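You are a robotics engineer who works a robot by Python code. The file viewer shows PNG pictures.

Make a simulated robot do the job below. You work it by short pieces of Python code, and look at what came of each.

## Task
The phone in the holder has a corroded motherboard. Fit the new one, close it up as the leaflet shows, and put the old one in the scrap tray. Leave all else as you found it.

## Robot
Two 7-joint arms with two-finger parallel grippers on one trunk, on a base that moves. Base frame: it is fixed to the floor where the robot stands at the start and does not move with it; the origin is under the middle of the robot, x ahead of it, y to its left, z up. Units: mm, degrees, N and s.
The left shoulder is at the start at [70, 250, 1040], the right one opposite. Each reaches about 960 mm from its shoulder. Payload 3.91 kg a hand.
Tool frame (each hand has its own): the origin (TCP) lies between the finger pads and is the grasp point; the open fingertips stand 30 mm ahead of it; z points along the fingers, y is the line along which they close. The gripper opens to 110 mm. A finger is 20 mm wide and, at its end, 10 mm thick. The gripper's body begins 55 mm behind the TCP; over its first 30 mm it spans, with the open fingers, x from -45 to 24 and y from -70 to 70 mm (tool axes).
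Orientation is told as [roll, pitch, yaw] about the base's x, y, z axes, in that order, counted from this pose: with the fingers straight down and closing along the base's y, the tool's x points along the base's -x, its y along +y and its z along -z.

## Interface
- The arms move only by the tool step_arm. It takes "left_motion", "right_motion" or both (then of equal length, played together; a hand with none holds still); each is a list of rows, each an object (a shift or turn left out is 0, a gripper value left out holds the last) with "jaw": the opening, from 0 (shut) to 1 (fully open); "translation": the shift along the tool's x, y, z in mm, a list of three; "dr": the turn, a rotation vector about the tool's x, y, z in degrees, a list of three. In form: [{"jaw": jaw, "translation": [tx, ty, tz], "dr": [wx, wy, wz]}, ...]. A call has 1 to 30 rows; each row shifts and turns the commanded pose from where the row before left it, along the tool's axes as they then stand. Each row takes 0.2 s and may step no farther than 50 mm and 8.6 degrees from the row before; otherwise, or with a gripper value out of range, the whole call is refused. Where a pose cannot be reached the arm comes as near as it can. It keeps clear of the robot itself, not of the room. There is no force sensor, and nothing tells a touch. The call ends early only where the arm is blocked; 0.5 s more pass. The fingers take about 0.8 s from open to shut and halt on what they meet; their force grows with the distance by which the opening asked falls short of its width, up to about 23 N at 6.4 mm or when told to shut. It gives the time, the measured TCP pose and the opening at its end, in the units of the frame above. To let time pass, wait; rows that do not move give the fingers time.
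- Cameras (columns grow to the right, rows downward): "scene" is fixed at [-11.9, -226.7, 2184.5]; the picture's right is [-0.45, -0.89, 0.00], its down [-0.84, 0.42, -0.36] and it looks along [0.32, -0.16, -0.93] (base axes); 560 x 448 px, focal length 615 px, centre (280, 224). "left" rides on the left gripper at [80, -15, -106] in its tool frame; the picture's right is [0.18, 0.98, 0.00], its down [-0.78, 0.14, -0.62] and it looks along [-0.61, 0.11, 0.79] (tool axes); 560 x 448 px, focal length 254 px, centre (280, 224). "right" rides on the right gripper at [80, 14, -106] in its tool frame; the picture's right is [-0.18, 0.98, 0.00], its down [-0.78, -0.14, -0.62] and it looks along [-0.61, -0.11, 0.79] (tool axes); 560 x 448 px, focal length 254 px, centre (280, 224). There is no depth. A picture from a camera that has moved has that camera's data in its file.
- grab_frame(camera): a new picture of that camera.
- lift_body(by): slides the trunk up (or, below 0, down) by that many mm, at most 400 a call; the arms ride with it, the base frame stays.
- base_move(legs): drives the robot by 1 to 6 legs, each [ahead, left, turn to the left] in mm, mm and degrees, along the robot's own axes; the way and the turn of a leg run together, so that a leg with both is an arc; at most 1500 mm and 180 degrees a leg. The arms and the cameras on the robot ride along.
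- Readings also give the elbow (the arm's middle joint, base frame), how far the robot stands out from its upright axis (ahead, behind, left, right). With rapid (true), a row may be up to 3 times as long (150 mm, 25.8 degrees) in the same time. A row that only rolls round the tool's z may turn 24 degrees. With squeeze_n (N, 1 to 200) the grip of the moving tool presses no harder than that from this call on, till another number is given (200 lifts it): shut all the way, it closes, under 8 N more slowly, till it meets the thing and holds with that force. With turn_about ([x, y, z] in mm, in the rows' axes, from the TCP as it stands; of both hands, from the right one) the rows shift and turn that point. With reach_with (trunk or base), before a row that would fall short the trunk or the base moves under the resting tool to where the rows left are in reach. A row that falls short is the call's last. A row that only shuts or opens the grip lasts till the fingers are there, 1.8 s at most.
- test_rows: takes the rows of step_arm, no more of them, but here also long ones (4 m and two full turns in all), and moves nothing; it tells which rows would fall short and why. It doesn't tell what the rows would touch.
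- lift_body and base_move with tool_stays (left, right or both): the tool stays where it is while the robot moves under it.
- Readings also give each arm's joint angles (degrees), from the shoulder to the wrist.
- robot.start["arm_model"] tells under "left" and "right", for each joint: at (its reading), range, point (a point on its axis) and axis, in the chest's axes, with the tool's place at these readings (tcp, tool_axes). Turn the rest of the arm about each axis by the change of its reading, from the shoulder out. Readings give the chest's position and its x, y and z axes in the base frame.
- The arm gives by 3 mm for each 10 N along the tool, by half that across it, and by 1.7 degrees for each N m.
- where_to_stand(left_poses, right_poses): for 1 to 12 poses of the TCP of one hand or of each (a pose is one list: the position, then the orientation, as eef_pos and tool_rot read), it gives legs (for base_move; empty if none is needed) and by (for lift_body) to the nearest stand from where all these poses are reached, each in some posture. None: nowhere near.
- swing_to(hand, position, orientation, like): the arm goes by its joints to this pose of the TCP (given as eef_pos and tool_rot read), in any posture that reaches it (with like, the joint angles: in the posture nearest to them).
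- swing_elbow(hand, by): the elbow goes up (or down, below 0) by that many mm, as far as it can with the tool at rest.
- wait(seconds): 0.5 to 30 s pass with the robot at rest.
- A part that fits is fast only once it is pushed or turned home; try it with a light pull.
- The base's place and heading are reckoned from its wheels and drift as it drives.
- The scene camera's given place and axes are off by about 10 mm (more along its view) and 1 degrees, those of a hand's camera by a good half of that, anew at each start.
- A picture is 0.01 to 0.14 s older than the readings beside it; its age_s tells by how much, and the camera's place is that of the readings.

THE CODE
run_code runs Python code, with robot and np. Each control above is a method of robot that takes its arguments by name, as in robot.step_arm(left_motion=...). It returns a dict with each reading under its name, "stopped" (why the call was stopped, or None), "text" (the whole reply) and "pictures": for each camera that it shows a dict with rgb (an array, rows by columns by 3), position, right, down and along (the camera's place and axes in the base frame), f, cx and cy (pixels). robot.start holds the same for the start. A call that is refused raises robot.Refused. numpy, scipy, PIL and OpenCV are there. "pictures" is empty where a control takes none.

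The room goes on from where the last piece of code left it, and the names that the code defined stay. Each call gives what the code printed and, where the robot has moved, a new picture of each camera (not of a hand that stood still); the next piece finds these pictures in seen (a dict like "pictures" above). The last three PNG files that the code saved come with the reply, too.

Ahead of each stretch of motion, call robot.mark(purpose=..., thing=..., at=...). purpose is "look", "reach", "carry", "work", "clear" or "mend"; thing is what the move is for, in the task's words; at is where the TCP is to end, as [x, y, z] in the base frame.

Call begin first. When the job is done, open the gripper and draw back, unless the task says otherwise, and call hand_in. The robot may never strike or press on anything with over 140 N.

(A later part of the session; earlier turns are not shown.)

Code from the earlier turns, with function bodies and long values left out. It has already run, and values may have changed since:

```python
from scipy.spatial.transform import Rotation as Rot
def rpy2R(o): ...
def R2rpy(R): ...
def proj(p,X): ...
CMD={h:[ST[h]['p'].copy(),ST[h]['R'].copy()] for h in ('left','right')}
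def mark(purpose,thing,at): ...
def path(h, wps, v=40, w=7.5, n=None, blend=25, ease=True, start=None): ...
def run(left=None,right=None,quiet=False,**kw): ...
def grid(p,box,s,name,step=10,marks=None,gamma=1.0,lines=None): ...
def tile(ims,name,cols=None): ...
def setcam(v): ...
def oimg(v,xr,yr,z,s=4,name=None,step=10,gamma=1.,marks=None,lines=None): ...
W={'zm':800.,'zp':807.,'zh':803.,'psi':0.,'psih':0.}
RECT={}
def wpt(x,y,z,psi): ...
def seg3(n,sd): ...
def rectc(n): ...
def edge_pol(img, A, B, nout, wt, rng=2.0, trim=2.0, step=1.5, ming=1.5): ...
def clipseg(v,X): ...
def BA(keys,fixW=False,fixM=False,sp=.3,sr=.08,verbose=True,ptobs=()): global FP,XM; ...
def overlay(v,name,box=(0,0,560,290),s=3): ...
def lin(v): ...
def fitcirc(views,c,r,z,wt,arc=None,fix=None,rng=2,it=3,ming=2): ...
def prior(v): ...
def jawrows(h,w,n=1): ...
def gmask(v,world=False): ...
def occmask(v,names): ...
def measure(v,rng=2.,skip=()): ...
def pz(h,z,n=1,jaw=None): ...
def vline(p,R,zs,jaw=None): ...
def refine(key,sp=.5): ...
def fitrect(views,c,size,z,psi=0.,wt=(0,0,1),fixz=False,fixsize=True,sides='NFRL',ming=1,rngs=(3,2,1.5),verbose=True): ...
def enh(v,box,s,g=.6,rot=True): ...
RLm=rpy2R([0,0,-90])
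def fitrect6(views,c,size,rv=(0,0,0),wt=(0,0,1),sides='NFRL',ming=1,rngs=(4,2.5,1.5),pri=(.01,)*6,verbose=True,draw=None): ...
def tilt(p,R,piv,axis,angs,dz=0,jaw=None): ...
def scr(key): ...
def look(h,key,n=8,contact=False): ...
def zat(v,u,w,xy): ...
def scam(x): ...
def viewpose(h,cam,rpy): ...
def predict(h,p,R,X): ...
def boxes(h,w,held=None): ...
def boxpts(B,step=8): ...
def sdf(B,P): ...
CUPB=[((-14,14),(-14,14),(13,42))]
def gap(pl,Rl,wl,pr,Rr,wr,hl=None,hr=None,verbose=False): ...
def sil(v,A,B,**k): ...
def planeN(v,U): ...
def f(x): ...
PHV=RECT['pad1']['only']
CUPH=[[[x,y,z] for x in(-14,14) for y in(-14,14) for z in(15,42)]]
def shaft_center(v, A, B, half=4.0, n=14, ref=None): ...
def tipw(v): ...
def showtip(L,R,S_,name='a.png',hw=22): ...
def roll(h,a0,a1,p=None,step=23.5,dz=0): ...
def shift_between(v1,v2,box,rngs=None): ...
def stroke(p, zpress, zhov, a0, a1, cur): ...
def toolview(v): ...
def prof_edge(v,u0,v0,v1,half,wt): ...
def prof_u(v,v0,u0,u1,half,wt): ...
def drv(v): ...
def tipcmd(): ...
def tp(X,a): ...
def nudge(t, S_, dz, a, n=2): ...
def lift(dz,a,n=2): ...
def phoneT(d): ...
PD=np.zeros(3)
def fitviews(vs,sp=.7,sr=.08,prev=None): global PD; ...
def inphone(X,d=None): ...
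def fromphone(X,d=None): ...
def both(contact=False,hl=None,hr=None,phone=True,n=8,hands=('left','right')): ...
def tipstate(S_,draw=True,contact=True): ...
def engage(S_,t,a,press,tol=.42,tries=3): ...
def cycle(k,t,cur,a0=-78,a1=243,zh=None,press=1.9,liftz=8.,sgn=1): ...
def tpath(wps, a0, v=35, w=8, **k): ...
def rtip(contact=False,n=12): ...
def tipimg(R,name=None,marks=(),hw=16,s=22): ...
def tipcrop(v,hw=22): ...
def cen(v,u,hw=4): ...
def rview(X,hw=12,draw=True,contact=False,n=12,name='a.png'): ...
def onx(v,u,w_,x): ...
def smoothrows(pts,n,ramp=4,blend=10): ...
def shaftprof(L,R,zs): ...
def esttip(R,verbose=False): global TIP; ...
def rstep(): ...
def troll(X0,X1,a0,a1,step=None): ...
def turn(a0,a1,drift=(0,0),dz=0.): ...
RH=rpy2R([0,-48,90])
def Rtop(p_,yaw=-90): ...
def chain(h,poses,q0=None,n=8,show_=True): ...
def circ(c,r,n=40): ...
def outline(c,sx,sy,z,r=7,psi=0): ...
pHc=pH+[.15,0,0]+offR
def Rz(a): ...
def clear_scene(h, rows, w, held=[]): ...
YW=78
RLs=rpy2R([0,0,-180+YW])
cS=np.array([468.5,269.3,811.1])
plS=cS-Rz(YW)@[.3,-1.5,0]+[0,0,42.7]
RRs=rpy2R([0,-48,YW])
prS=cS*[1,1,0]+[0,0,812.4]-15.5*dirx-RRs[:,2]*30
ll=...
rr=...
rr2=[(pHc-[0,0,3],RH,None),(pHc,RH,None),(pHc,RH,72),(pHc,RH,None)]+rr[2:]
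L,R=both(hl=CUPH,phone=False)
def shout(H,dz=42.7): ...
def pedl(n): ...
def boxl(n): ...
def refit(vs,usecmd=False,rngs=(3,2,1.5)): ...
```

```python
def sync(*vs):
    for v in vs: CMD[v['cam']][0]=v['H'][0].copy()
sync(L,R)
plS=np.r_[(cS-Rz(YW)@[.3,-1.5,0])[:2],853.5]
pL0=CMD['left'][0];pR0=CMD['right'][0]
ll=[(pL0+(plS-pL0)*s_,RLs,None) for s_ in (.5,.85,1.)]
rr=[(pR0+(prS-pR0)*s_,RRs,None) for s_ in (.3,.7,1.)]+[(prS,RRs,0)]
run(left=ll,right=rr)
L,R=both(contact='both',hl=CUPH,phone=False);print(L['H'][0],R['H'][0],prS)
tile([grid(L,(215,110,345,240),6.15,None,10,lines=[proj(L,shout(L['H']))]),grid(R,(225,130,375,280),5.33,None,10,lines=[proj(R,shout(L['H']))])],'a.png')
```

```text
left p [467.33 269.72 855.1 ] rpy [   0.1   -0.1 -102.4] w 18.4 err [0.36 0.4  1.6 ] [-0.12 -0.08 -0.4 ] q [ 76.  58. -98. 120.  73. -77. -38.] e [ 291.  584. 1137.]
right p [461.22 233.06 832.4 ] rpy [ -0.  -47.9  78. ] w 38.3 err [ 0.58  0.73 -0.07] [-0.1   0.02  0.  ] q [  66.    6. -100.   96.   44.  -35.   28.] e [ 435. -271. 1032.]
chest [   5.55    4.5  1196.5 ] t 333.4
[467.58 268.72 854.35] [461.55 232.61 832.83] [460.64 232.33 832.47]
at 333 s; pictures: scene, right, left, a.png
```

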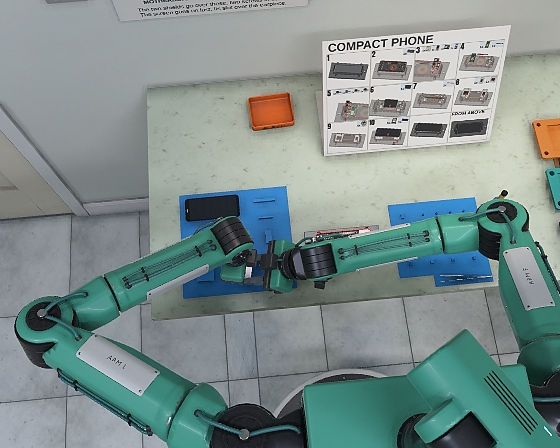

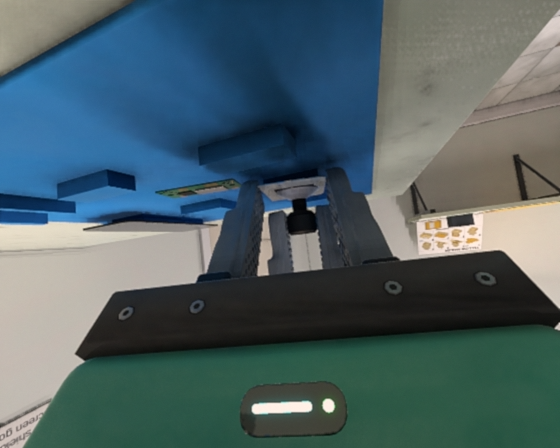

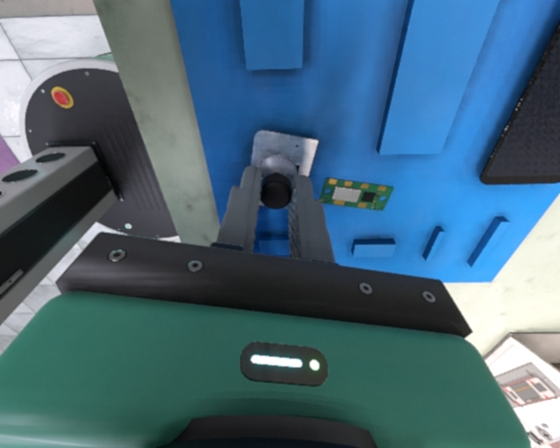

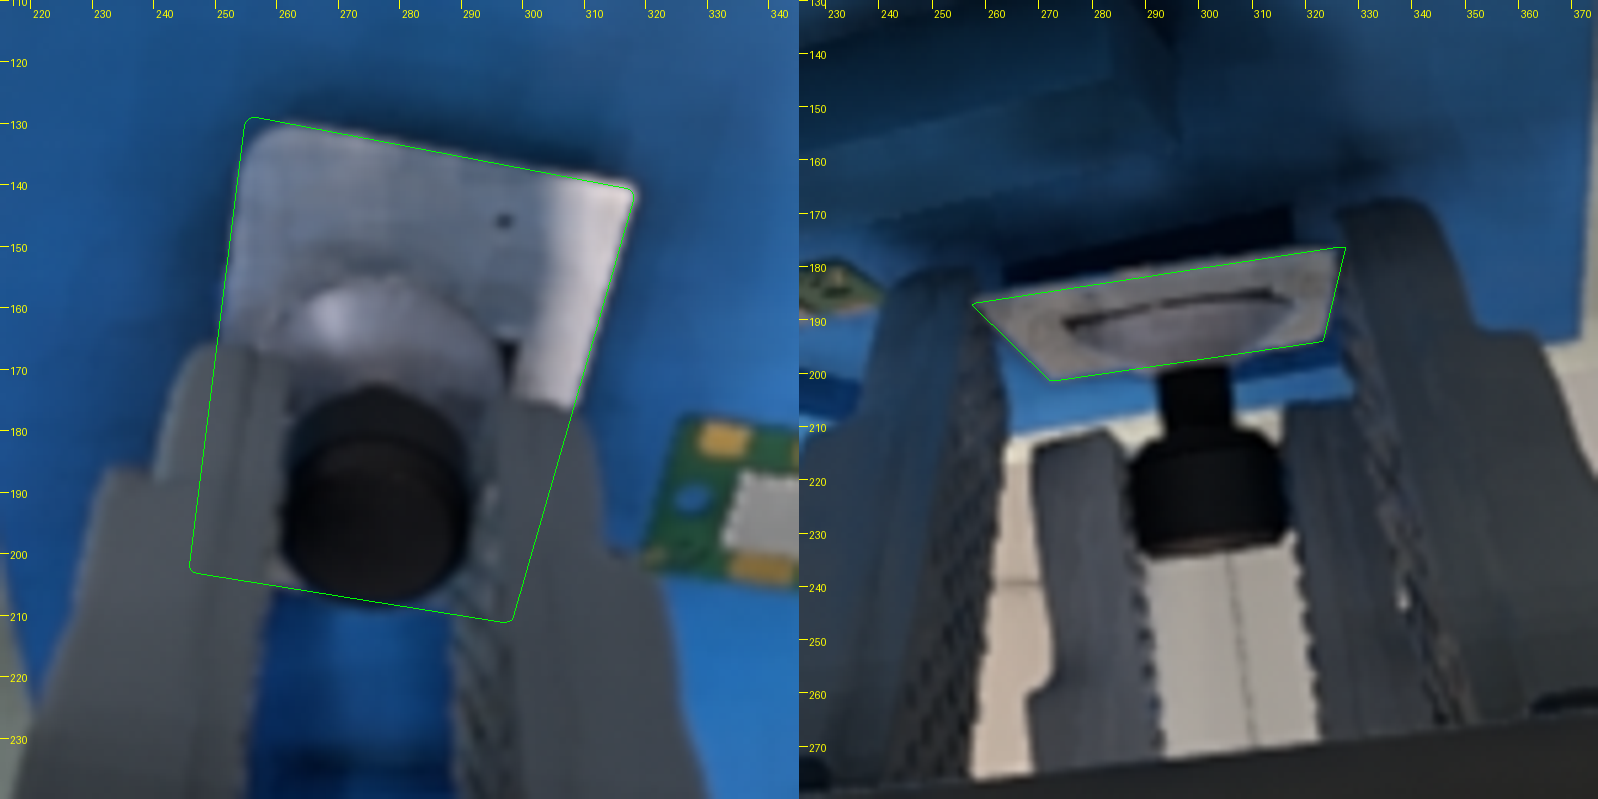

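```python
def peel(side,dirv,zc,angs=(3,6.5,10,13,16),dzs=(.8,1.5,1.8,1.8,1.8)):
    # tilt about the cup's rim; side = +-1 along the left hand's closing axis
    p_,R_=CMD['left'];p_=np.r_[p_[:2],zc];e=side*dirv;piv=p_+R_@[0,0,42.7]+14*e;ax=np.cross([0,0,1],e)
    return [tilt(p_,R_,piv,ax,[a],dz)[0] for a,dz in zip(angs,dzs)]
ex=Rz(YW)@[0,-1,0];print(ex)
mark('clear','suction cup (peel it off the left shield)',plS+[-12,0,3])
rows=peel(-1,ex,854.3)
run(left=rows)
L,R=both(contact='both',hl=CUPH,phone=False);print(L['H'][0],R['H'][0])
SH1=outline(cS+[.4,-.5,0],54.6,39.5,811.6,r=1,psi=YW)
tile([grid(L,(215,110,345,240),6.15,None,10),grid(R,(225,130,375,280),5.33,None,10,lines=[proj(R,SH1)])],'a.png')
```

```text
[ 0.98 -0.21  0.  ]
left p [455.85 270.87 857.2 ] rpy [  15.5    0.3 -102.3] w 18.4 err [ 0.92 -1.01 -1.1 ] [ 0.4   0.43 -0.3 ] q [ 72.  64. -98. 130.  54. -69. -30.] e [ 253.  607. 1135.]
chest [   5.44    6.17 1196.5 ] t 334.8
[455.45 271.4  857.16] [460.64 233.02 835.82]
at 335 s; pictures: scene, right, left, a.png
```

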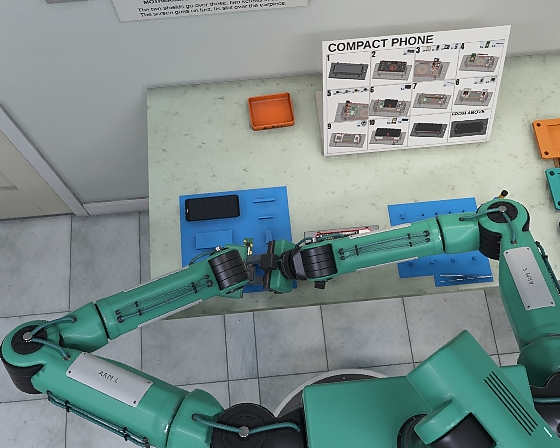

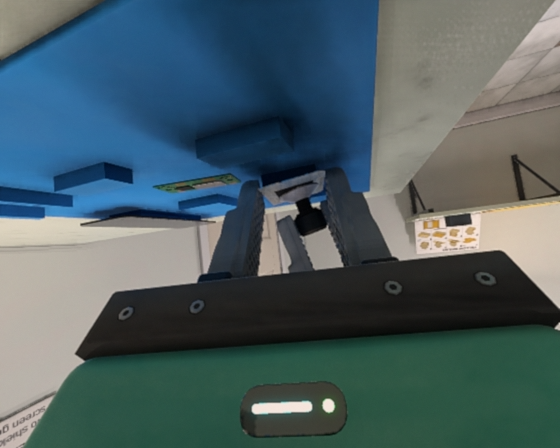

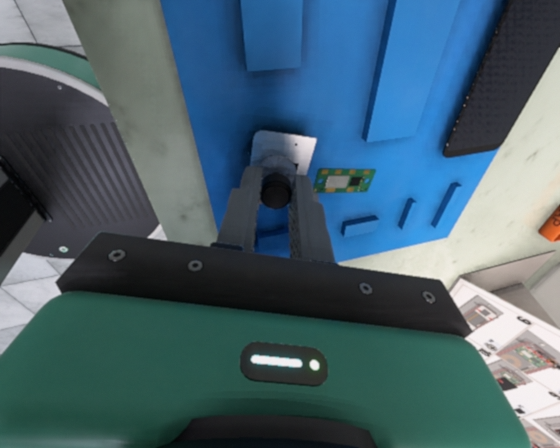

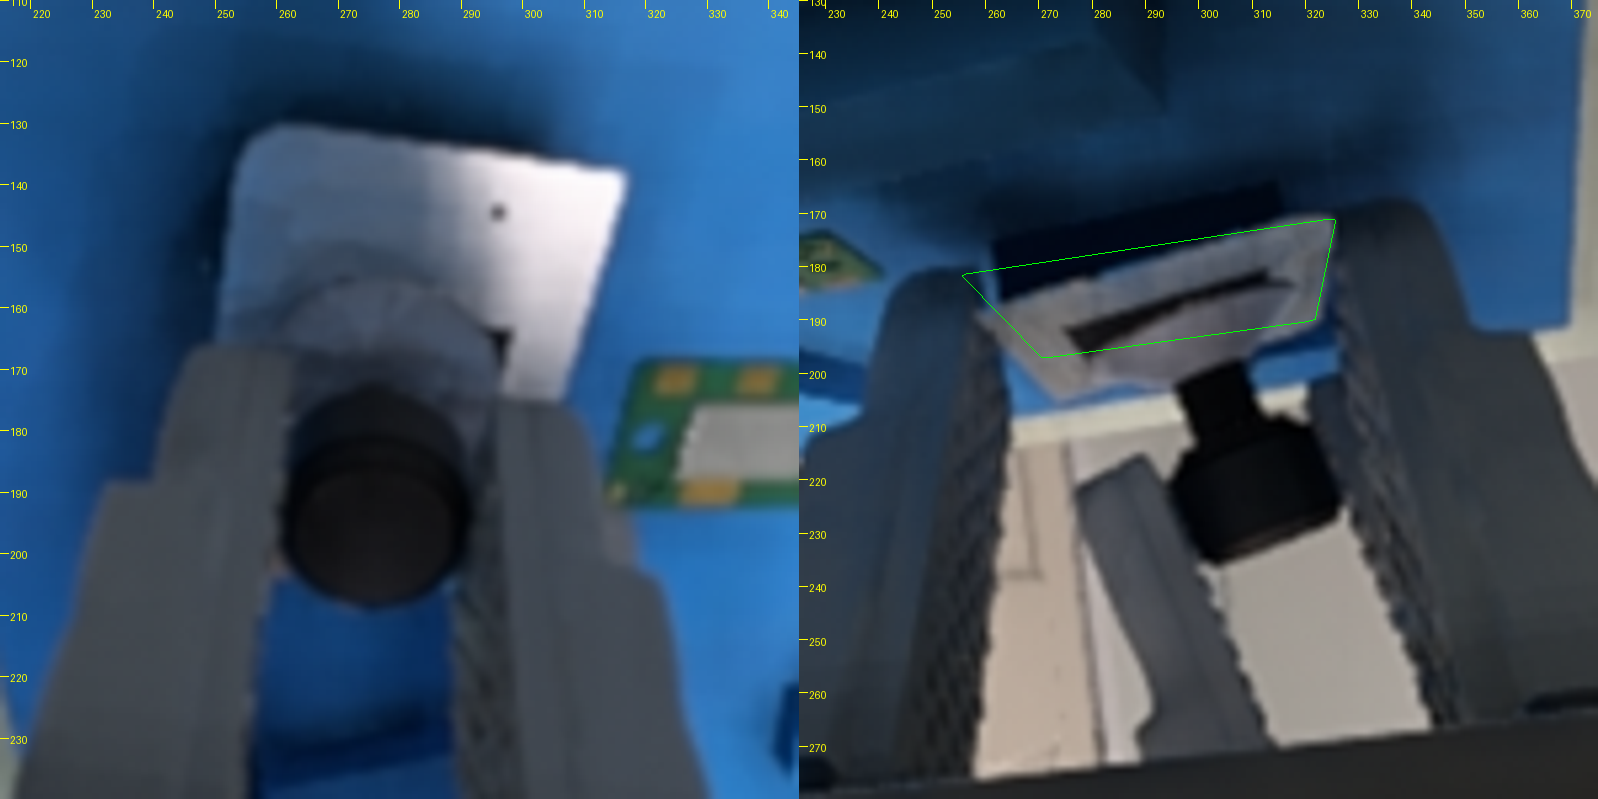

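```python
pP=np.r_[plS[:2],854.3];eP=-ex;pivP=pP+RLs@[0,0,42.7]+14*eP;axP=np.cross([0,0,1],eP)
rows=[tilt(pP,RLs,pivP,axP,[a],1.8)[0] for a in (16,18.5,21,23)]
run(left=rows,right=[(prS-[0,0,z],RRs,None) for z in (1.5,3,4,4.5)])
L,R=both(contact='both',hl=CUPH,phone=False);print(L['H'][0],R['H'][0])
tile([grid(L,(215,110,345,240),6.15,None,10),grid(R,(225,130,375,280),5.33,None,10,lines=[proj(R,SH1)])],'a.png')
```

```text
left p [448.77 271.99 857.7 ] rpy [  23.2    0.  -102.3] w 18.5 err [-0.79 -1.03 -0.48] [-0.04 -0.2  -0.3 ] q [ 69.  67. -98. 133.  43. -65. -25.] e [ 234.  618. 1134.]
right p [458.95 232.83 832.8 ] rpy [  0.1 -48.3  77.9] w 35.7 err [-1.69  0.5   4.83] [ 0.31  0.   -0.03] q [  66.    6. -101.   96.   43.  -35.   29.] e [ 433. -267. 1033.]
chest [   4.22    5.17 1198.8 ] t 336.2
[449.28 272.58 857.58] [460.21 232.49 832.69]
at 336 s; pictures: scene, right, left, a.png
```

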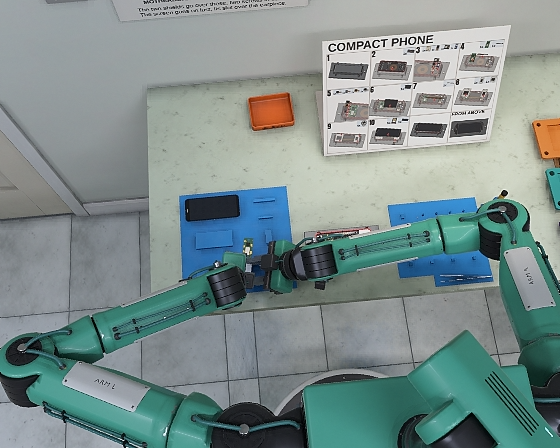

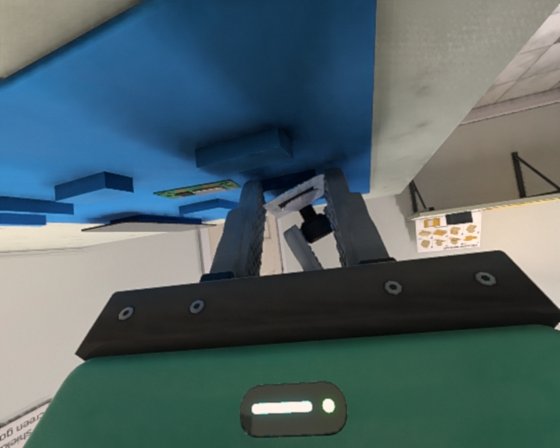

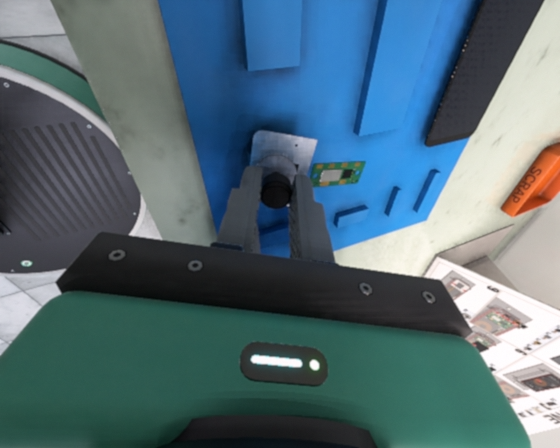

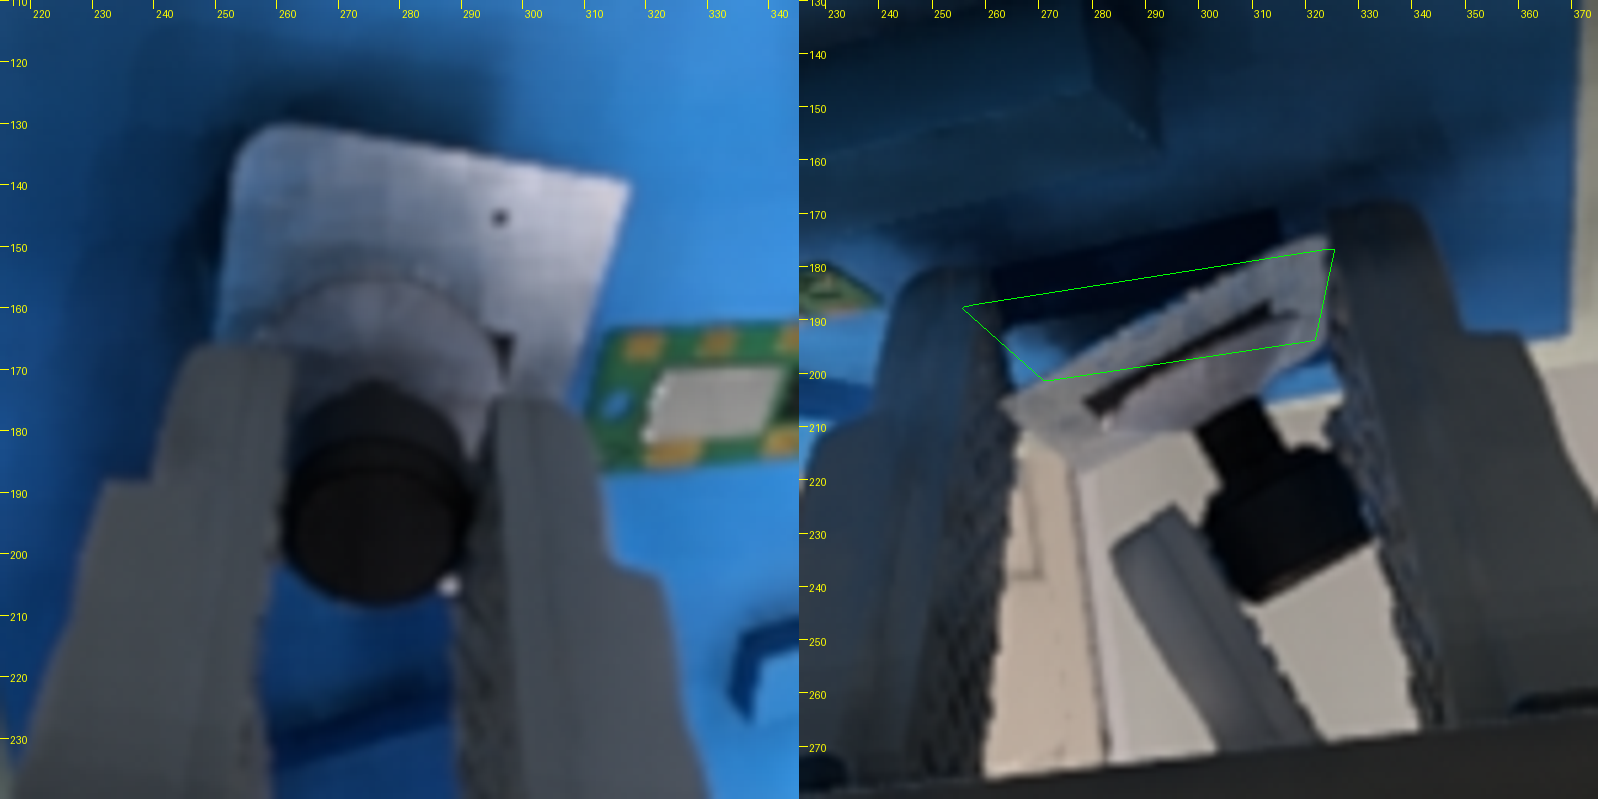

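```python
YW=90;RLs2=rpy2R([0,0,-180+YW]);RRs2=rpy2R([0,-48,YW])
cS1=np.array([468.65,355.0,811.6])
plS2=np.r_[(cS1-Rz(YW)@[.3,-1.5,0])[:2],854.3]
def cornerpose(c,R_,xs=10):   # TCP for the fingertip corner (tool x=xs, z=30) at c
    return np.array(c,float)-R_@[xs,0,30]
prP=cornerpose([481.6,332.5,811.6],RRs2)
print(prP,gap(plS2,RLs2,18.4,prP,RRs2,0,CUPB,[],True))
ll=[CMD['left']+[None],CMD['left']+[None]]+[tilt(pP,RLs,pivP,axP,[a],dz)[0] for a,dz in ((17,3),(10,5.5),(3,8))]
ll=[tuple(x) for x in ll]
ll+=path('left',[(plS2+[0,-25,12],RLs2),(plS2+[0,0,4],RLs2),(plS2,RLs2)],v=20,w=6,blend=5,start=ll[-1][:2])
rr=[(prS-[0,0,1],RRs,54),(prS,RRs,None),(prS-[0,3,-3],RRs,None),(prS-[1,8,-9],RRs,None),(prS-[1,8,-14],RRs,None),(prS-[1,6,-18],RRs,None)]
rr+=path('right',[(prP+[0,-25,16],RRs2,0),(prP+[0,-3,5],RRs2)],v=16,w=6,blend=6,start=rr[-1][:2])
n=max(len(ll),len(rr));lf=ll+[ll[-1]]*(n-len(ll));rf=rr+[rr[-1]]*(n-len(rr))
print(len(ll),len(rr),[round(gap(a[0],a[1],18.4,b[0],b[1],54 if i<8 else 10,CUPB,[])) for i,(a,b) in enumerate(zip(lf,rf))]);print(clear_scene('right',rr,54))
chain('right',[(prP,RRs2)]);chain('left',[(plS2,RLs2)])
```

```text
gap -2.5 at [474. 341. 827.] right box 0
[481.6  316.9  839.11] -2.549999999999952
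11 13 [3, 2, 4, 7, 8, 13, 20, 22, 25, 28, 19, 5, 0]
[(48, 2), (49, 3), (47, 6), (53, 12), (58, 17), (62, 21), (68, 22), (84, 23), (100, 24), (116, 25), (131, 25), (134, 19), (99, 15)]
[482. 317. 839.] [  0. -48.  90.] q [  73.   -7. -105.   76.   80.  -25.   -6.] err 0.0 elbow [ 446. -176. 1077.] wrist [482. 176. 966.]
[467. 355. 854.] [  0.   0. -90.] q [ 74.  68. -96. 117.  75. -74. -38.] err 0.0 elbow [ 232.  621. 1149.] wrist [ 467.  355. 1044.]
at 336 s; pictures: none, as the robot has not moved
```

```python
cS1=np.array([468.65,355.7,811.6]);plS2=np.r_[(cS1-Rz(YW)@[.3,-1.5,0])[:2],854.3]
prP=cornerpose([481.6,331.3,811.6],RRs2)
ll=ll[:5]+path('left',[(plS2+[0,-25,12],RLs2),(plS2+[0,0,4],RLs2),(plS2,RLs2)],v=20,w=6,blend=5,start=ll[4][:2])
rr=rr[:6]+path('right',[(prP+[0,-25,16],RRs2,0),(prP+[0,-4,4],RRs2)],v=16,w=6,blend=6,start=rr[5][:2])
mark('mend','left shield (set it on the larger pedestal)',plS2)
run(left=ll,right=rr)
L,R=both(contact='left',hl=CUPH,phone=False);print(L['H'][0],R['H'][0],plS2,prP)
SH1=outline(cS1,54.6,39.5,811.6,r=1,psi=YW)
tile([grid(L,(215,110,345,240),6.15,None,10,lines=[proj(L,SH1),proj(L,pedl('Pbat'))]),grid(R,(245,130,395,280),5.33,None,10,lines=[proj(R,SH1)]+[proj(R,l_) for l_ in boxl('Pbat')],marks=[proj(R,R['H'][0]+R['H'][1]@[10,y_,30]) for y_ in (-10,10)])],'a.png')
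```

```text
left p [467.74 354.23 853.2 ] rpy [  0.1   0.1 -90.3] w 18.5 err [ 0.59 -1.17 -1.1 ] [ 0.1 -0.1 -0.3] q [ 74.  69. -96. 118.  74. -74. -38.] e [ 231.  620. 1148.]
right p [481.63 310.72 844.9 ] rpy [ -0.1 -48.   89.9] w 0.0 err [ 0.03 -0.98  1.79] [-0.   -0.07 -0.17] q [  75.   -6. -107.   78.   79.  -24.   -2.] e [ 450. -183. 1089.]
chest [   6.32    6.4  1197.1 ] t 339.2
[466.92 354.22 854.99] [481.79 311.91 844.36] [467.15 355.4  854.3 ] [481.6  315.7  839.11]
at 339 s; pictures: scene, right, left, a.png
```

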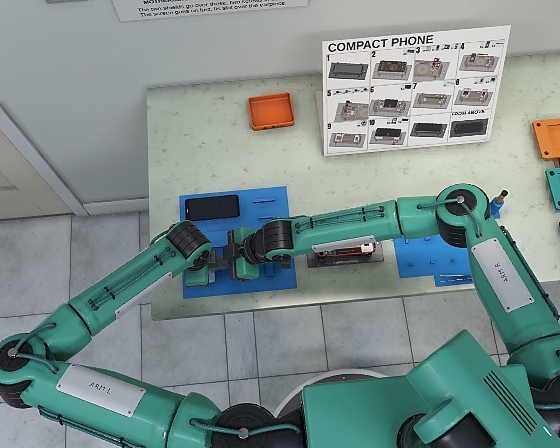

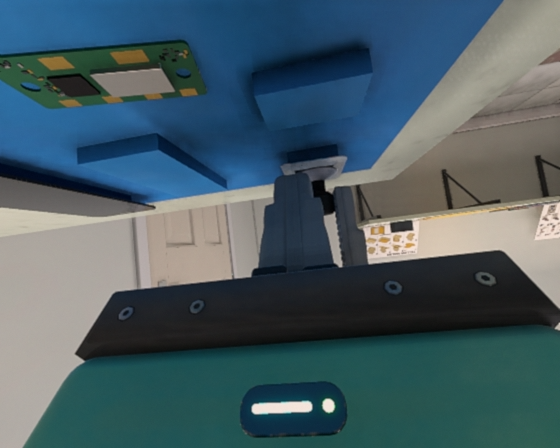

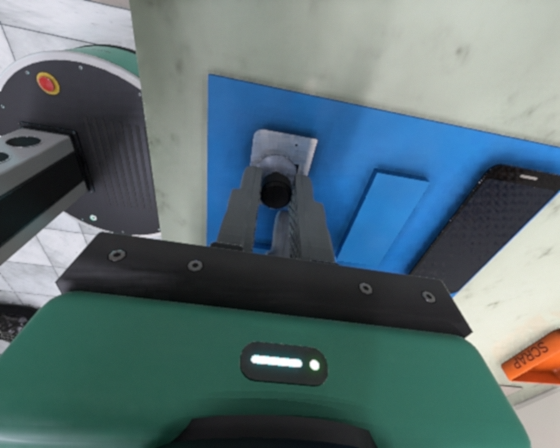

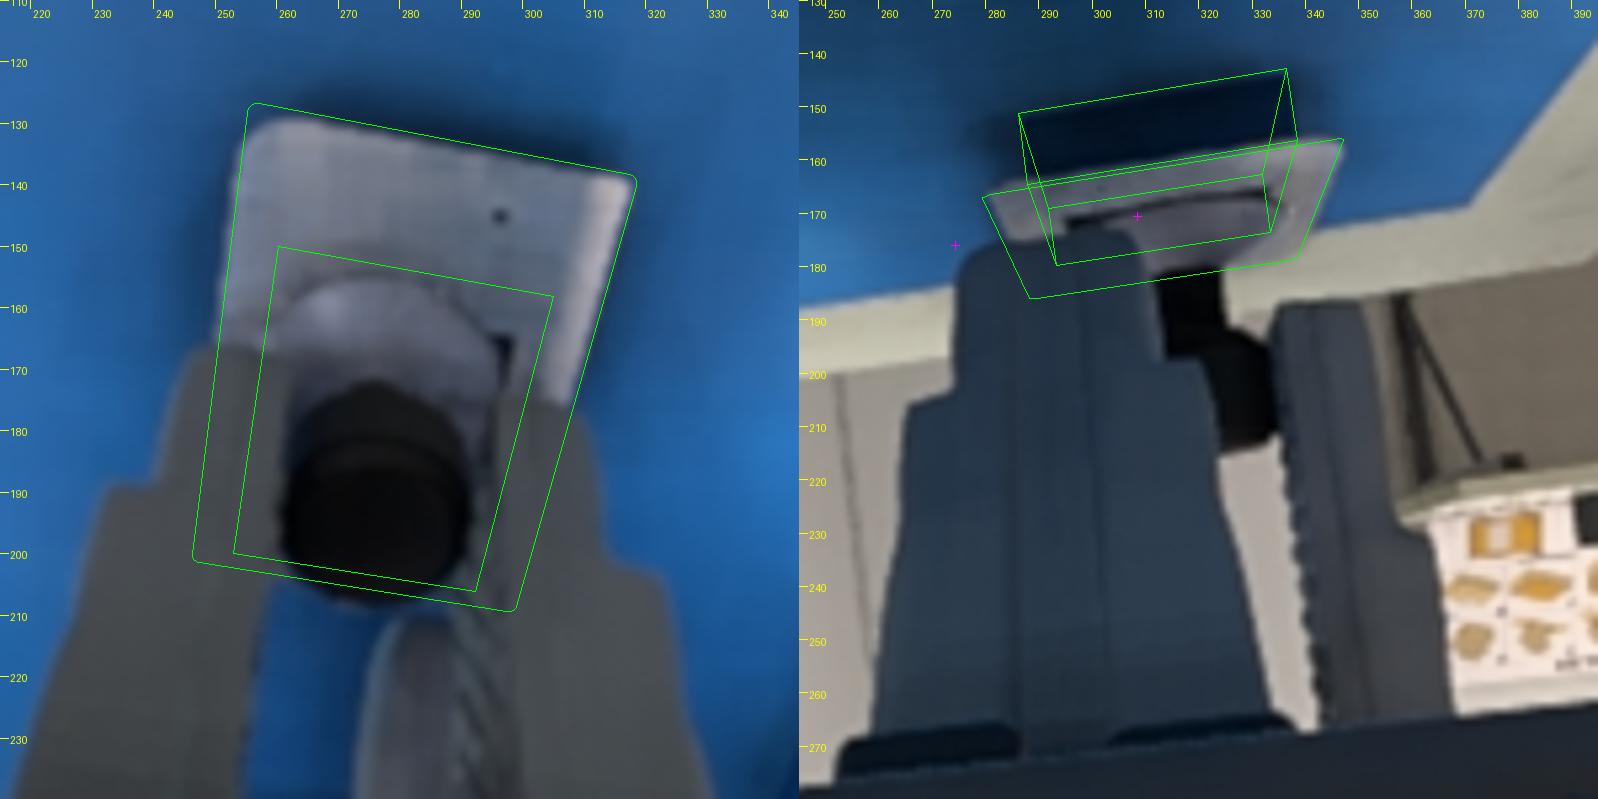

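```python
sync(R);CMD['left'][0][:2]=L['H'][0][:2]
pc=np.array([481.6,315.4,837.6]);p0=CMD['right'][0]
rr=[(p0+(pc+[0,0,2]-p0),RRs2,None)]+[(pc-[0,0,z],RRs2,None) for z in (0,2,4,5,6,6.5,7,7,7)]
ex=np.array([1.,0,0]);pP=np.r_[CMD['left'][0][:2],854.6];pivP=pP+RLs2@[0,0,42.7]-14*ex;axP=np.cross([0,0,1],-ex)
ll=[(CMD['left'][0],RLs2,None)]*3+[tilt(pP,RLs2,pivP,axP,[a],dz)[0] for a,dz in ((2,.3),(5,.8),(8,1.2),(11,1.4),(14,1.5),(16,1.5),(18,1.5))]
mark('clear','suction cup (peel it off the left shield)',ll[-1][0])
run(left=ll,right=rr)
L,R=both(contact='both',hl=CUPH,phone=False);print(L['H'][0],R['H'][0])
SH1=outline(cS1-[0,1.3,0],54.6,39.5,811.6,r=1,psi=YW)
tile([grid(L,(215,110,345,240),6.15,None,10,lines=[proj(L,SH1)]),grid(R,(245,130,395,280),5.33,None,10,lines=[proj(R,SH1)])],'a.png')
```

```text
left p [453.61 354.46 859.2 ] rpy [ 18.1  -0.1 -90.3] w 19.1 err [0.57 0.25 0.86] [-0.1 -0.1 -0.3] q [ 70.  76. -96. 129.  53. -64. -28.] e [ 179.  638. 1148.]
right p [482.77 315.55 837.2 ] rpy [ -0.4 -48.7  90. ] w 0.0 err [1.17 0.15 6.6 ] [ 0.7  -0.27 -0.3 ] q [  74.   -7. -106.   78.   79.  -24.   -3.] e [ 450. -180. 1077.]
chest [   4.22    5.17 1191.4 ] t 342.1
[454.74 354.25 857.64] [482.69 315.72 838.07]
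at 342 s; pictures: scene, right, left, a.png
```

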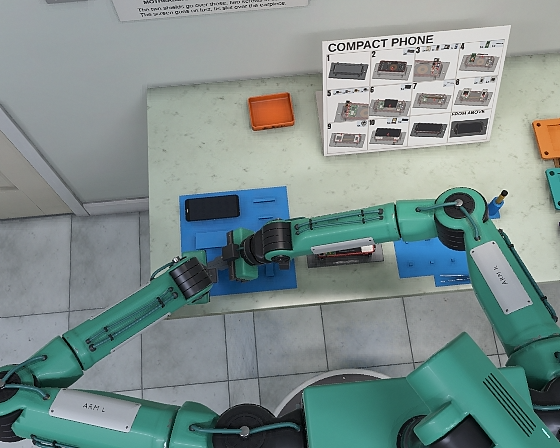

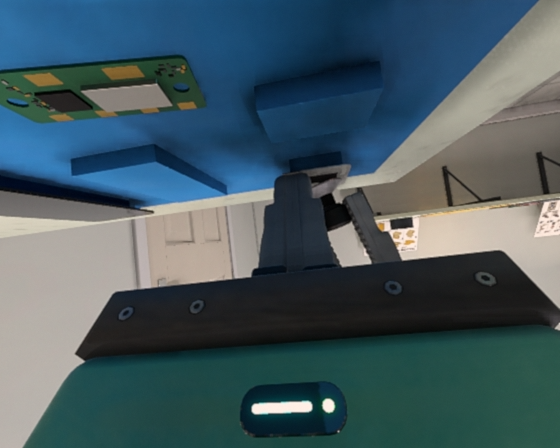

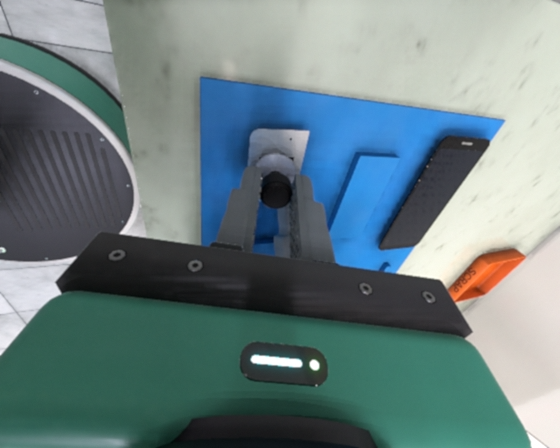

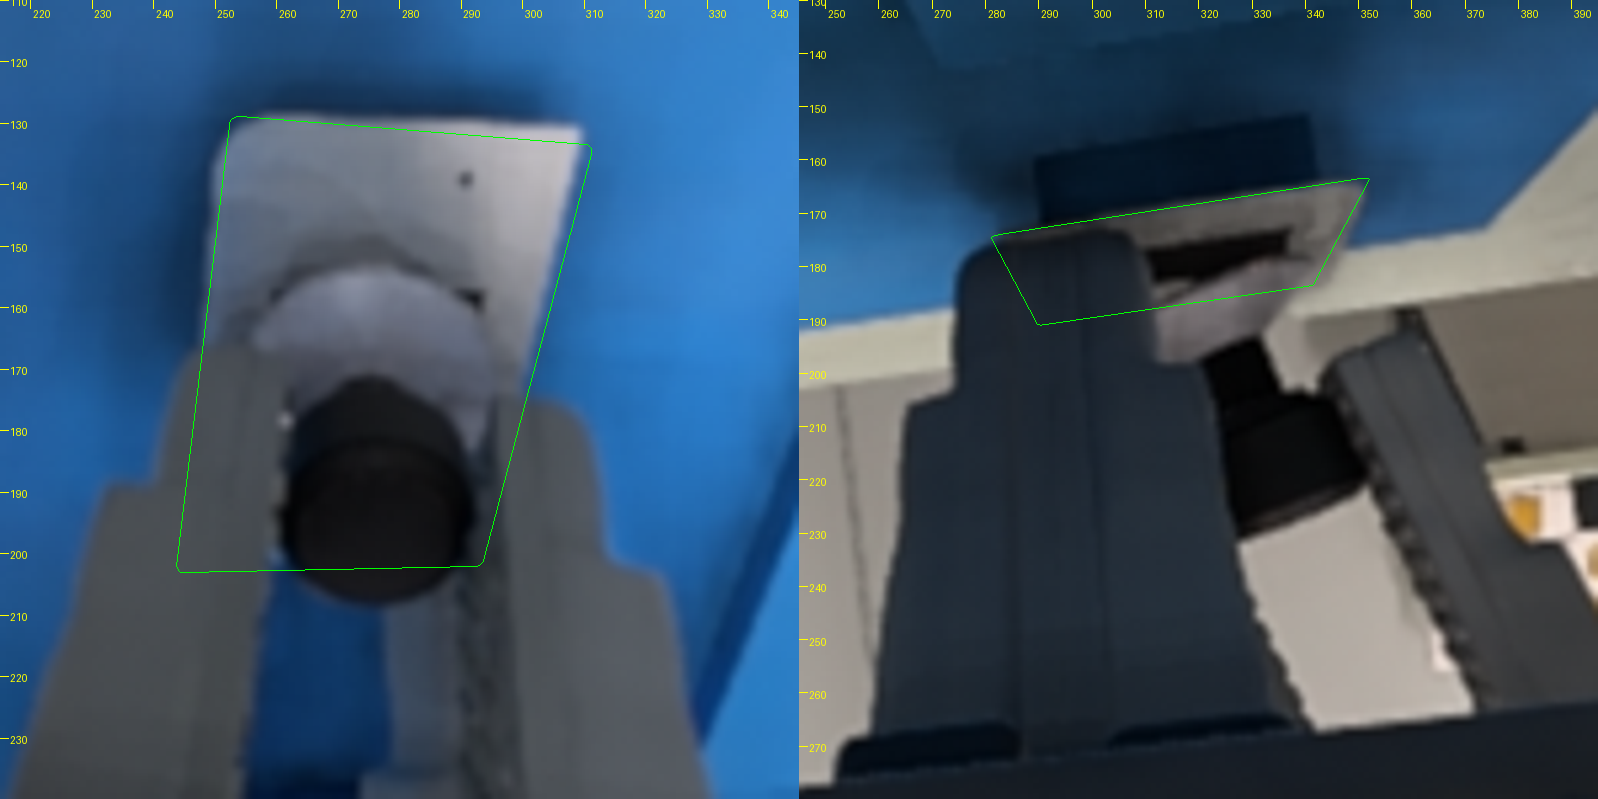

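```python
ll=[tilt(pP,RLs2,pivP,axP,[a],dz)[0] for a,dz in ((20,1.8),(21.5,2.6),(22,4.5))]
run(left=ll)
L,R=both(contact='both',hl=CUPH,phone=False);print(L['H'][0],R['H'][0])
tile([grid(L,(215,110,345,240),6.15,None,10,lines=[proj(L,SH1)]),grid(R,(245,130,395,280),5.33,None,10,lines=[proj(R,SH1)])],'a.png')
```

```text
left p [451.33 355.08 861.6 ] rpy [ 22.1  -0.2 -90. ] w 19.1 err [1.43 0.87 0.36] [-0.2 -0.1  0. ] q [ 69.  78. -96. 131.  48. -63. -25.] e [ 169.  642. 1149.]
chest [   4.19    5.26 1191.4 ] t 343.2
[451.58 354.74 861.31] [482.78 315.83 838.06]
at 343 s; pictures: scene, left, a.png
```

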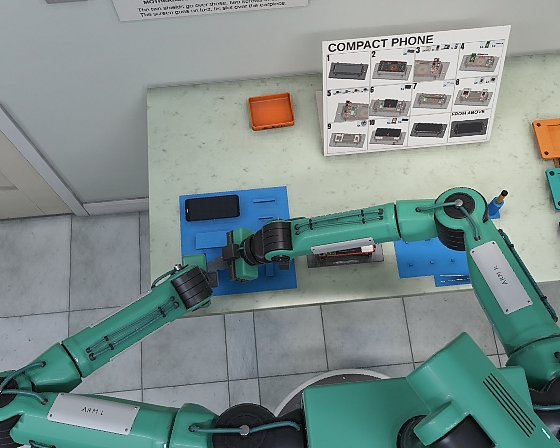

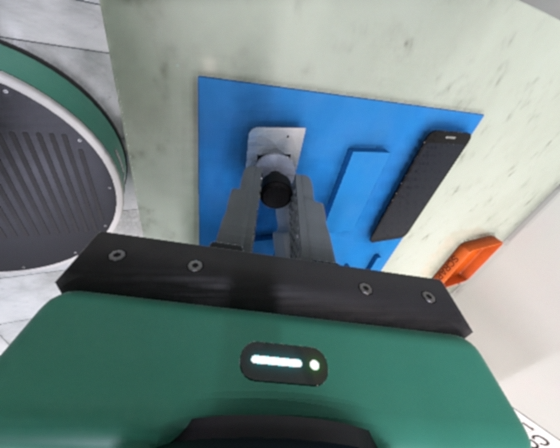

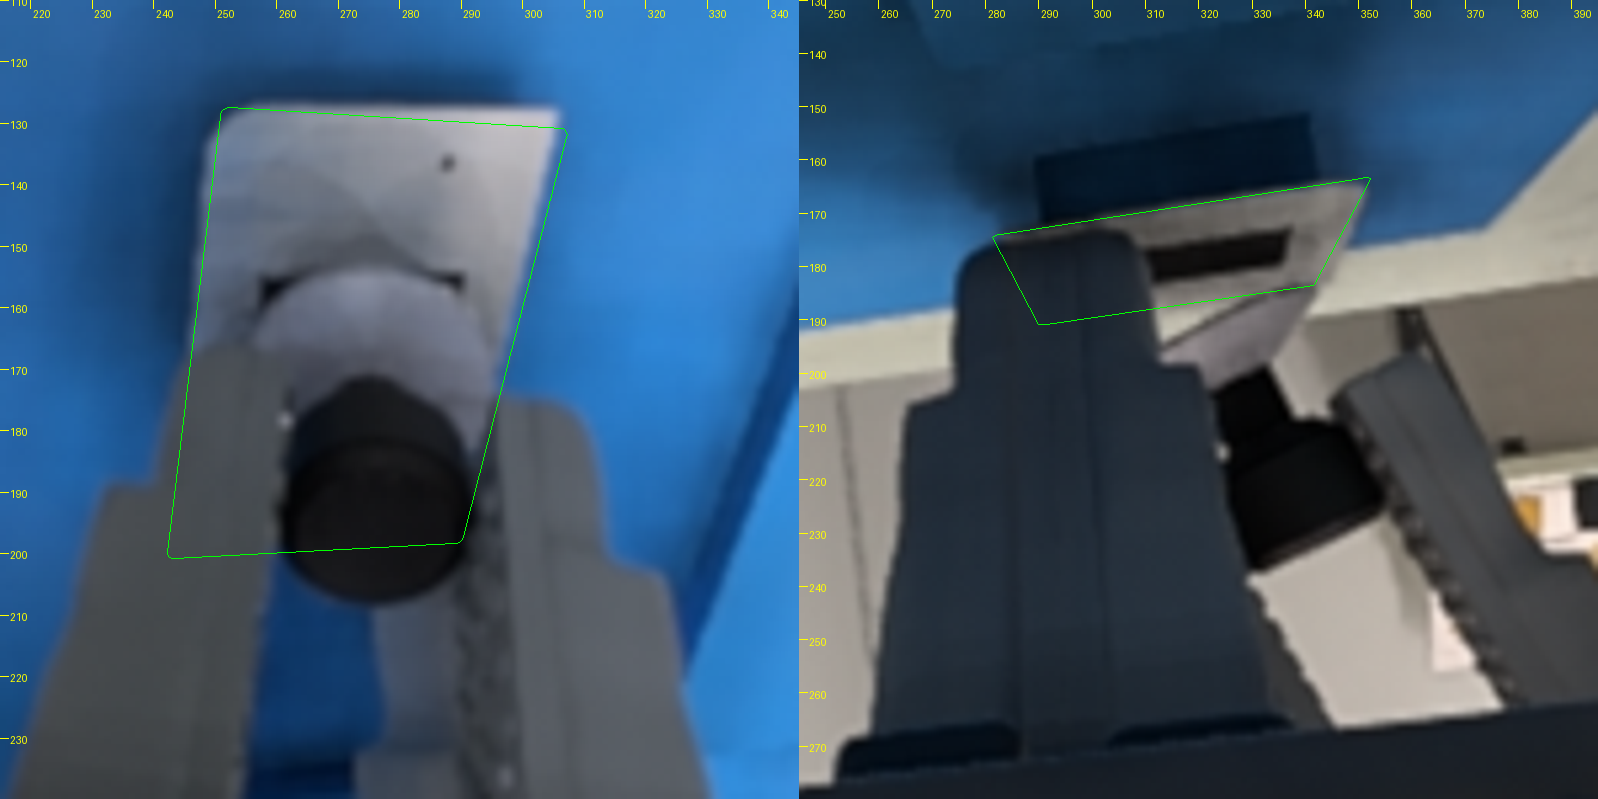

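```python
def cupmodel(H,tx,ty,dz=0,x0=0):
    Q=Rot.from_rotvec([-ty,tx,0],degrees=True).as_matrix();g=np.array([x0,0,21.+dz])
    f=lambda r,z:(circ(np.array([0,0,z-21.]),r)@Q.T+g)@H[1].T+H[0]
    return [f(14,42.7),f(9.5,29.5),f(9.5,16.)]
ims=[]
for v,b in ((L,(245,140,310,215)),(R,(300,170,365,245))):
    ims.append(grid(v,b,12,None,10,gamma=.6,lines=[proj(v,c_) for c_ in cupmodel(L['H'],3.,-3.)]))
tile(ims,'a.png')
plR=np.array([508.3,-29.5,874.2])
for p_ in (-52,-55,-58):
  for yc in (-36,-39):
    Rr=rpy2R([0,p_,90]);pr=cornerpose([508.3,yc,832.],Rr);B=boxpts(boxes('right',53,[]))@Rr.T+pr
    print(p_,yc,pr,round(gap(plR,RLm,19,pr,Rr,53,[]),1),B[:,2].min().round(1),B[B[:,2].argmin()].round())
for p_ in (-50,-53):
    Rr=rpy2R([0,p_,90]);pr=cornerpose([31,-11,810.1],Rr);B=boxpts(boxes('right',0,[]))@Rr.T+pr
    print(p_,round(gap(np.array([0,0,854.3]),RLm,19,pr,Rr,0,[]),1),B[B[:,1]<-60][:,2].min().round(1))
```

```text
-52 -36 [508.3  -53.48 858.35] -2.1 832.0 [482. -36. 832.]
-52 -39 [508.3  -56.48 858.35] -0.3 832.0 [482. -39. 832.]
-55 -36 [508.3  -54.84 857.4 ] 2.5 826.6 [ 513. -189.  827.]
-55 -39 [508.3  -57.84 857.4 ] 4.3 826.6 [ 513. -192.  827.]
-58 -36 [508.3  -56.14 856.38] 7.0 818.6 [ 513. -188.  819.]
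-58 -39 [508.3  -59.14 856.38] 7.0 818.6 [ 513. -191.  819.]
-50 -0.9 818.0
-53 1.5 810.0
at 343 s; pictures: a.png
```

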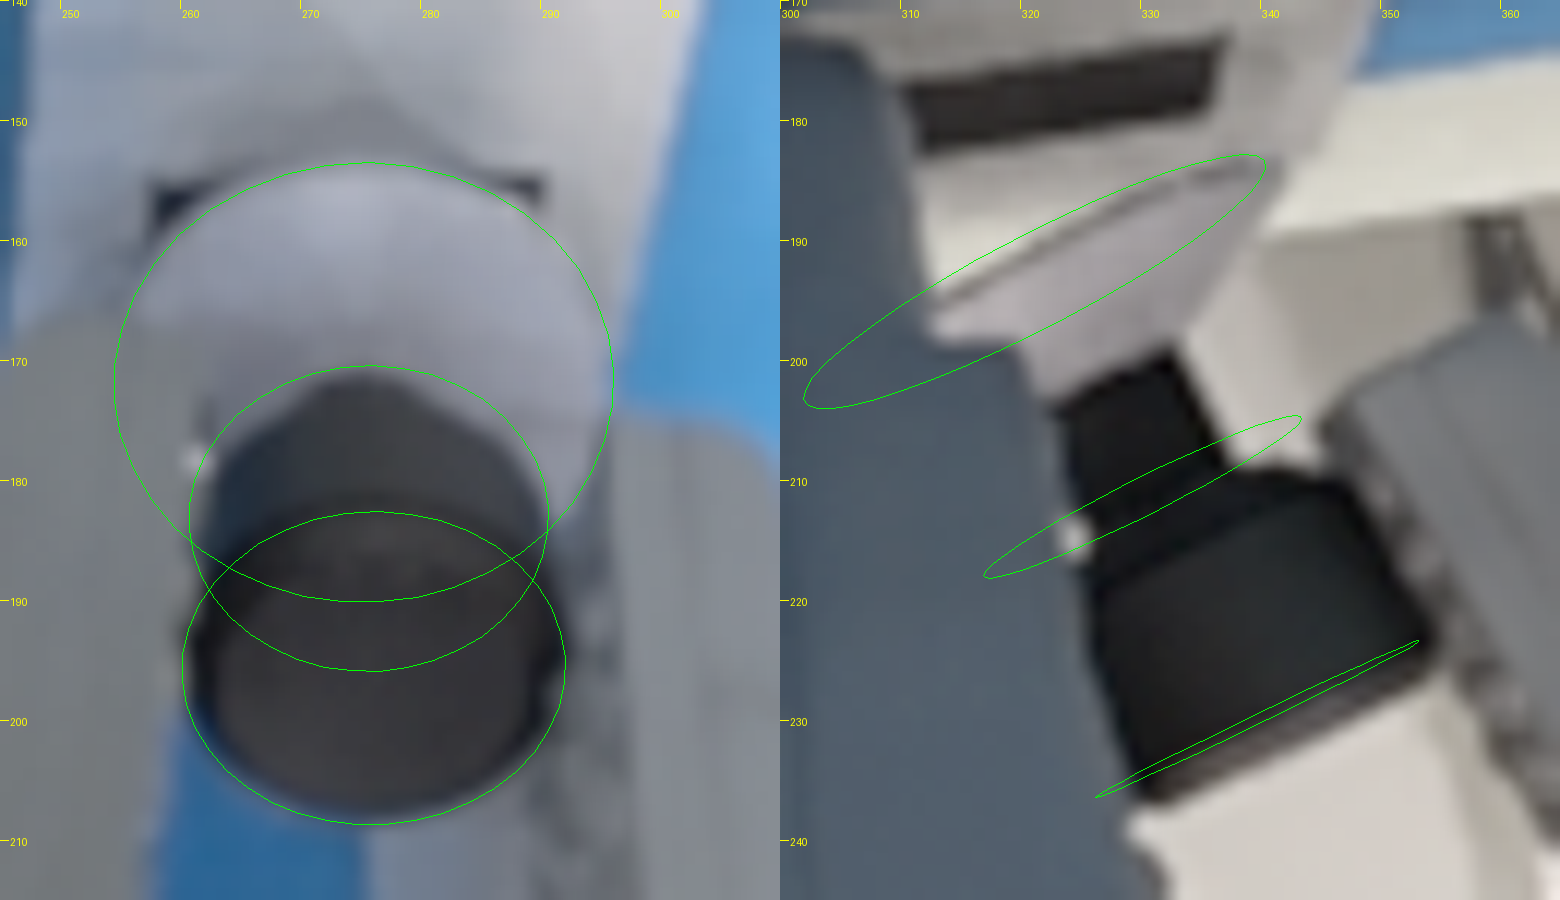

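```python
SH1c=dict(c=np.array([467.8,355.0,811.6]),yaw=92.5)
RB_=rpy2R([0,-58,90]);prB=cornerpose([508.4,-38,832.],RB_)
plR=np.array([509.4,-30.4,873.7])
p0=CMD['right'][0]
rr=[(p0+[0,0,5],RRs2,None),(p0+[0,-1,12],RRs2,None)]
rr+=path('right',[(np.array([486,270,880.]),RRs2,53),(np.array([503,40,905.]),rpy2R([0,-52,90])),(prB+[0,-22,24],RB_),(prB+[0,-3,5],RB_)],v=40,w=6,blend=20,start=rr[-1][:2])
q0,Q0=CMD['left']
ll=[(q0+[0,0,4],Q0,None),(q0+[0,0,12],Q0,None)]
ll+=path('left',[(np.array([470,330,895.]),rpy2R([10,0,-90])),(np.array([503,60,905.]),RLm),(plR+[0,8,18],RLm),(plR+[0,0,7],RLm)],v=36,w=6,blend=20,n=len(rr),start=ll[-1][:2])
n=len(ll);rf=rr+[rr[-1]]*(n-len(rr))
print(len(ll),len(rr),[round(gap(a[0],a[1],19,b[0],b[1],53,CUPB,[])) for a,b in zip(ll,rf)]);print(clear_scene('right',rr,53));print(clear_scene('left',ll,19,CUPB))
```

```text
16 14 [-2, -2, 7, 27, 45, 51, 57, 63, 69, 74, 80, 85, 74, 33, 9, 6]
[(99, 7), (99, 14), (137, 26), (129, 49), (35, 56), (38, 60), (40, 65), (43, 69), (42, 74), (43, 75), (36, 64), (29, 52), (16, 35), (4, 22)]
[(99, 20), (99, 28), (99, 33), (99, 43), (99, 50), (99, 52), (99, 53), (99, 55), (99, 56), (99, 57), (124, 59), (29, 61), (27, 59), (22, 54), (15, 47), (5, 37)]
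at 343 s; pictures: none, as the robot has not moved
```

```python
mark('reach','right shield',plR)
run(left=ll,right=rr)
RECT['pad1']['only']=RECT['sh1']['only']=list(PHV)
L,R=both(contact='both',hl=CUPH);print(L['H'][0],R['H'][0],PD,[(o[0],o[1]) for o in L['obs']],[(o[0],o[1]) for o in R['obs']])
LT1=look('left','LT1',24,contact=True);LT1['held']=CUPH;LT1['H']=L['H'];setcam(LT1)
oimg(LT1,(470,546),(-20,96),830,s=13,name='a.png',gamma=.7)
```

```text
left p [509.2  -29.89 881.  ] rpy [  0.2   0.2 -90. ] w 19.1 err [-0.2   0.51  0.3 ] [ 0.2 -0.2 -0. ] q [ 76.  15. -92.  99.  75. -87.  -5.] e [ 449.  336. 1097.]
right p [506.86 -61.88 861.9 ] rpy [ -0.2 -58.   90.3] w 52.8 err [-1.54 -0.74  0.52] [ 0.   -0.11  0.13] q [ 64.  48. -93. 107. 117. -30. -62.] e [ 324. -531. 1071.]
chest [   5.49    2.44 1191.2 ] t 347.4
[509.38 -29.8  879.85] [507.94 -62.3  861.22] [ 0.23 -0.31 -0.02] [('matR', 'F'), ('plate', 'N'), ('plate', 'F'), ('rib', 'N'), ('rib', 'F')] [('matL', 'N'), ('matL', 'F'), ('matR', 'F'), ('matR', 'L'), ('plate', 'N'), ('plate', 'F'), ('Prib', 'N'), ('Pa', 'N'), ('Pa', 'R'), ('Pb', 'N'), ('Pb', 'F'), ('Pb', 'R'), ('Pb', 'L'), ('pad2', 'R'), ('pad2', 'L')]
at 347 s; pictures: scene, right, left, a.png
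```

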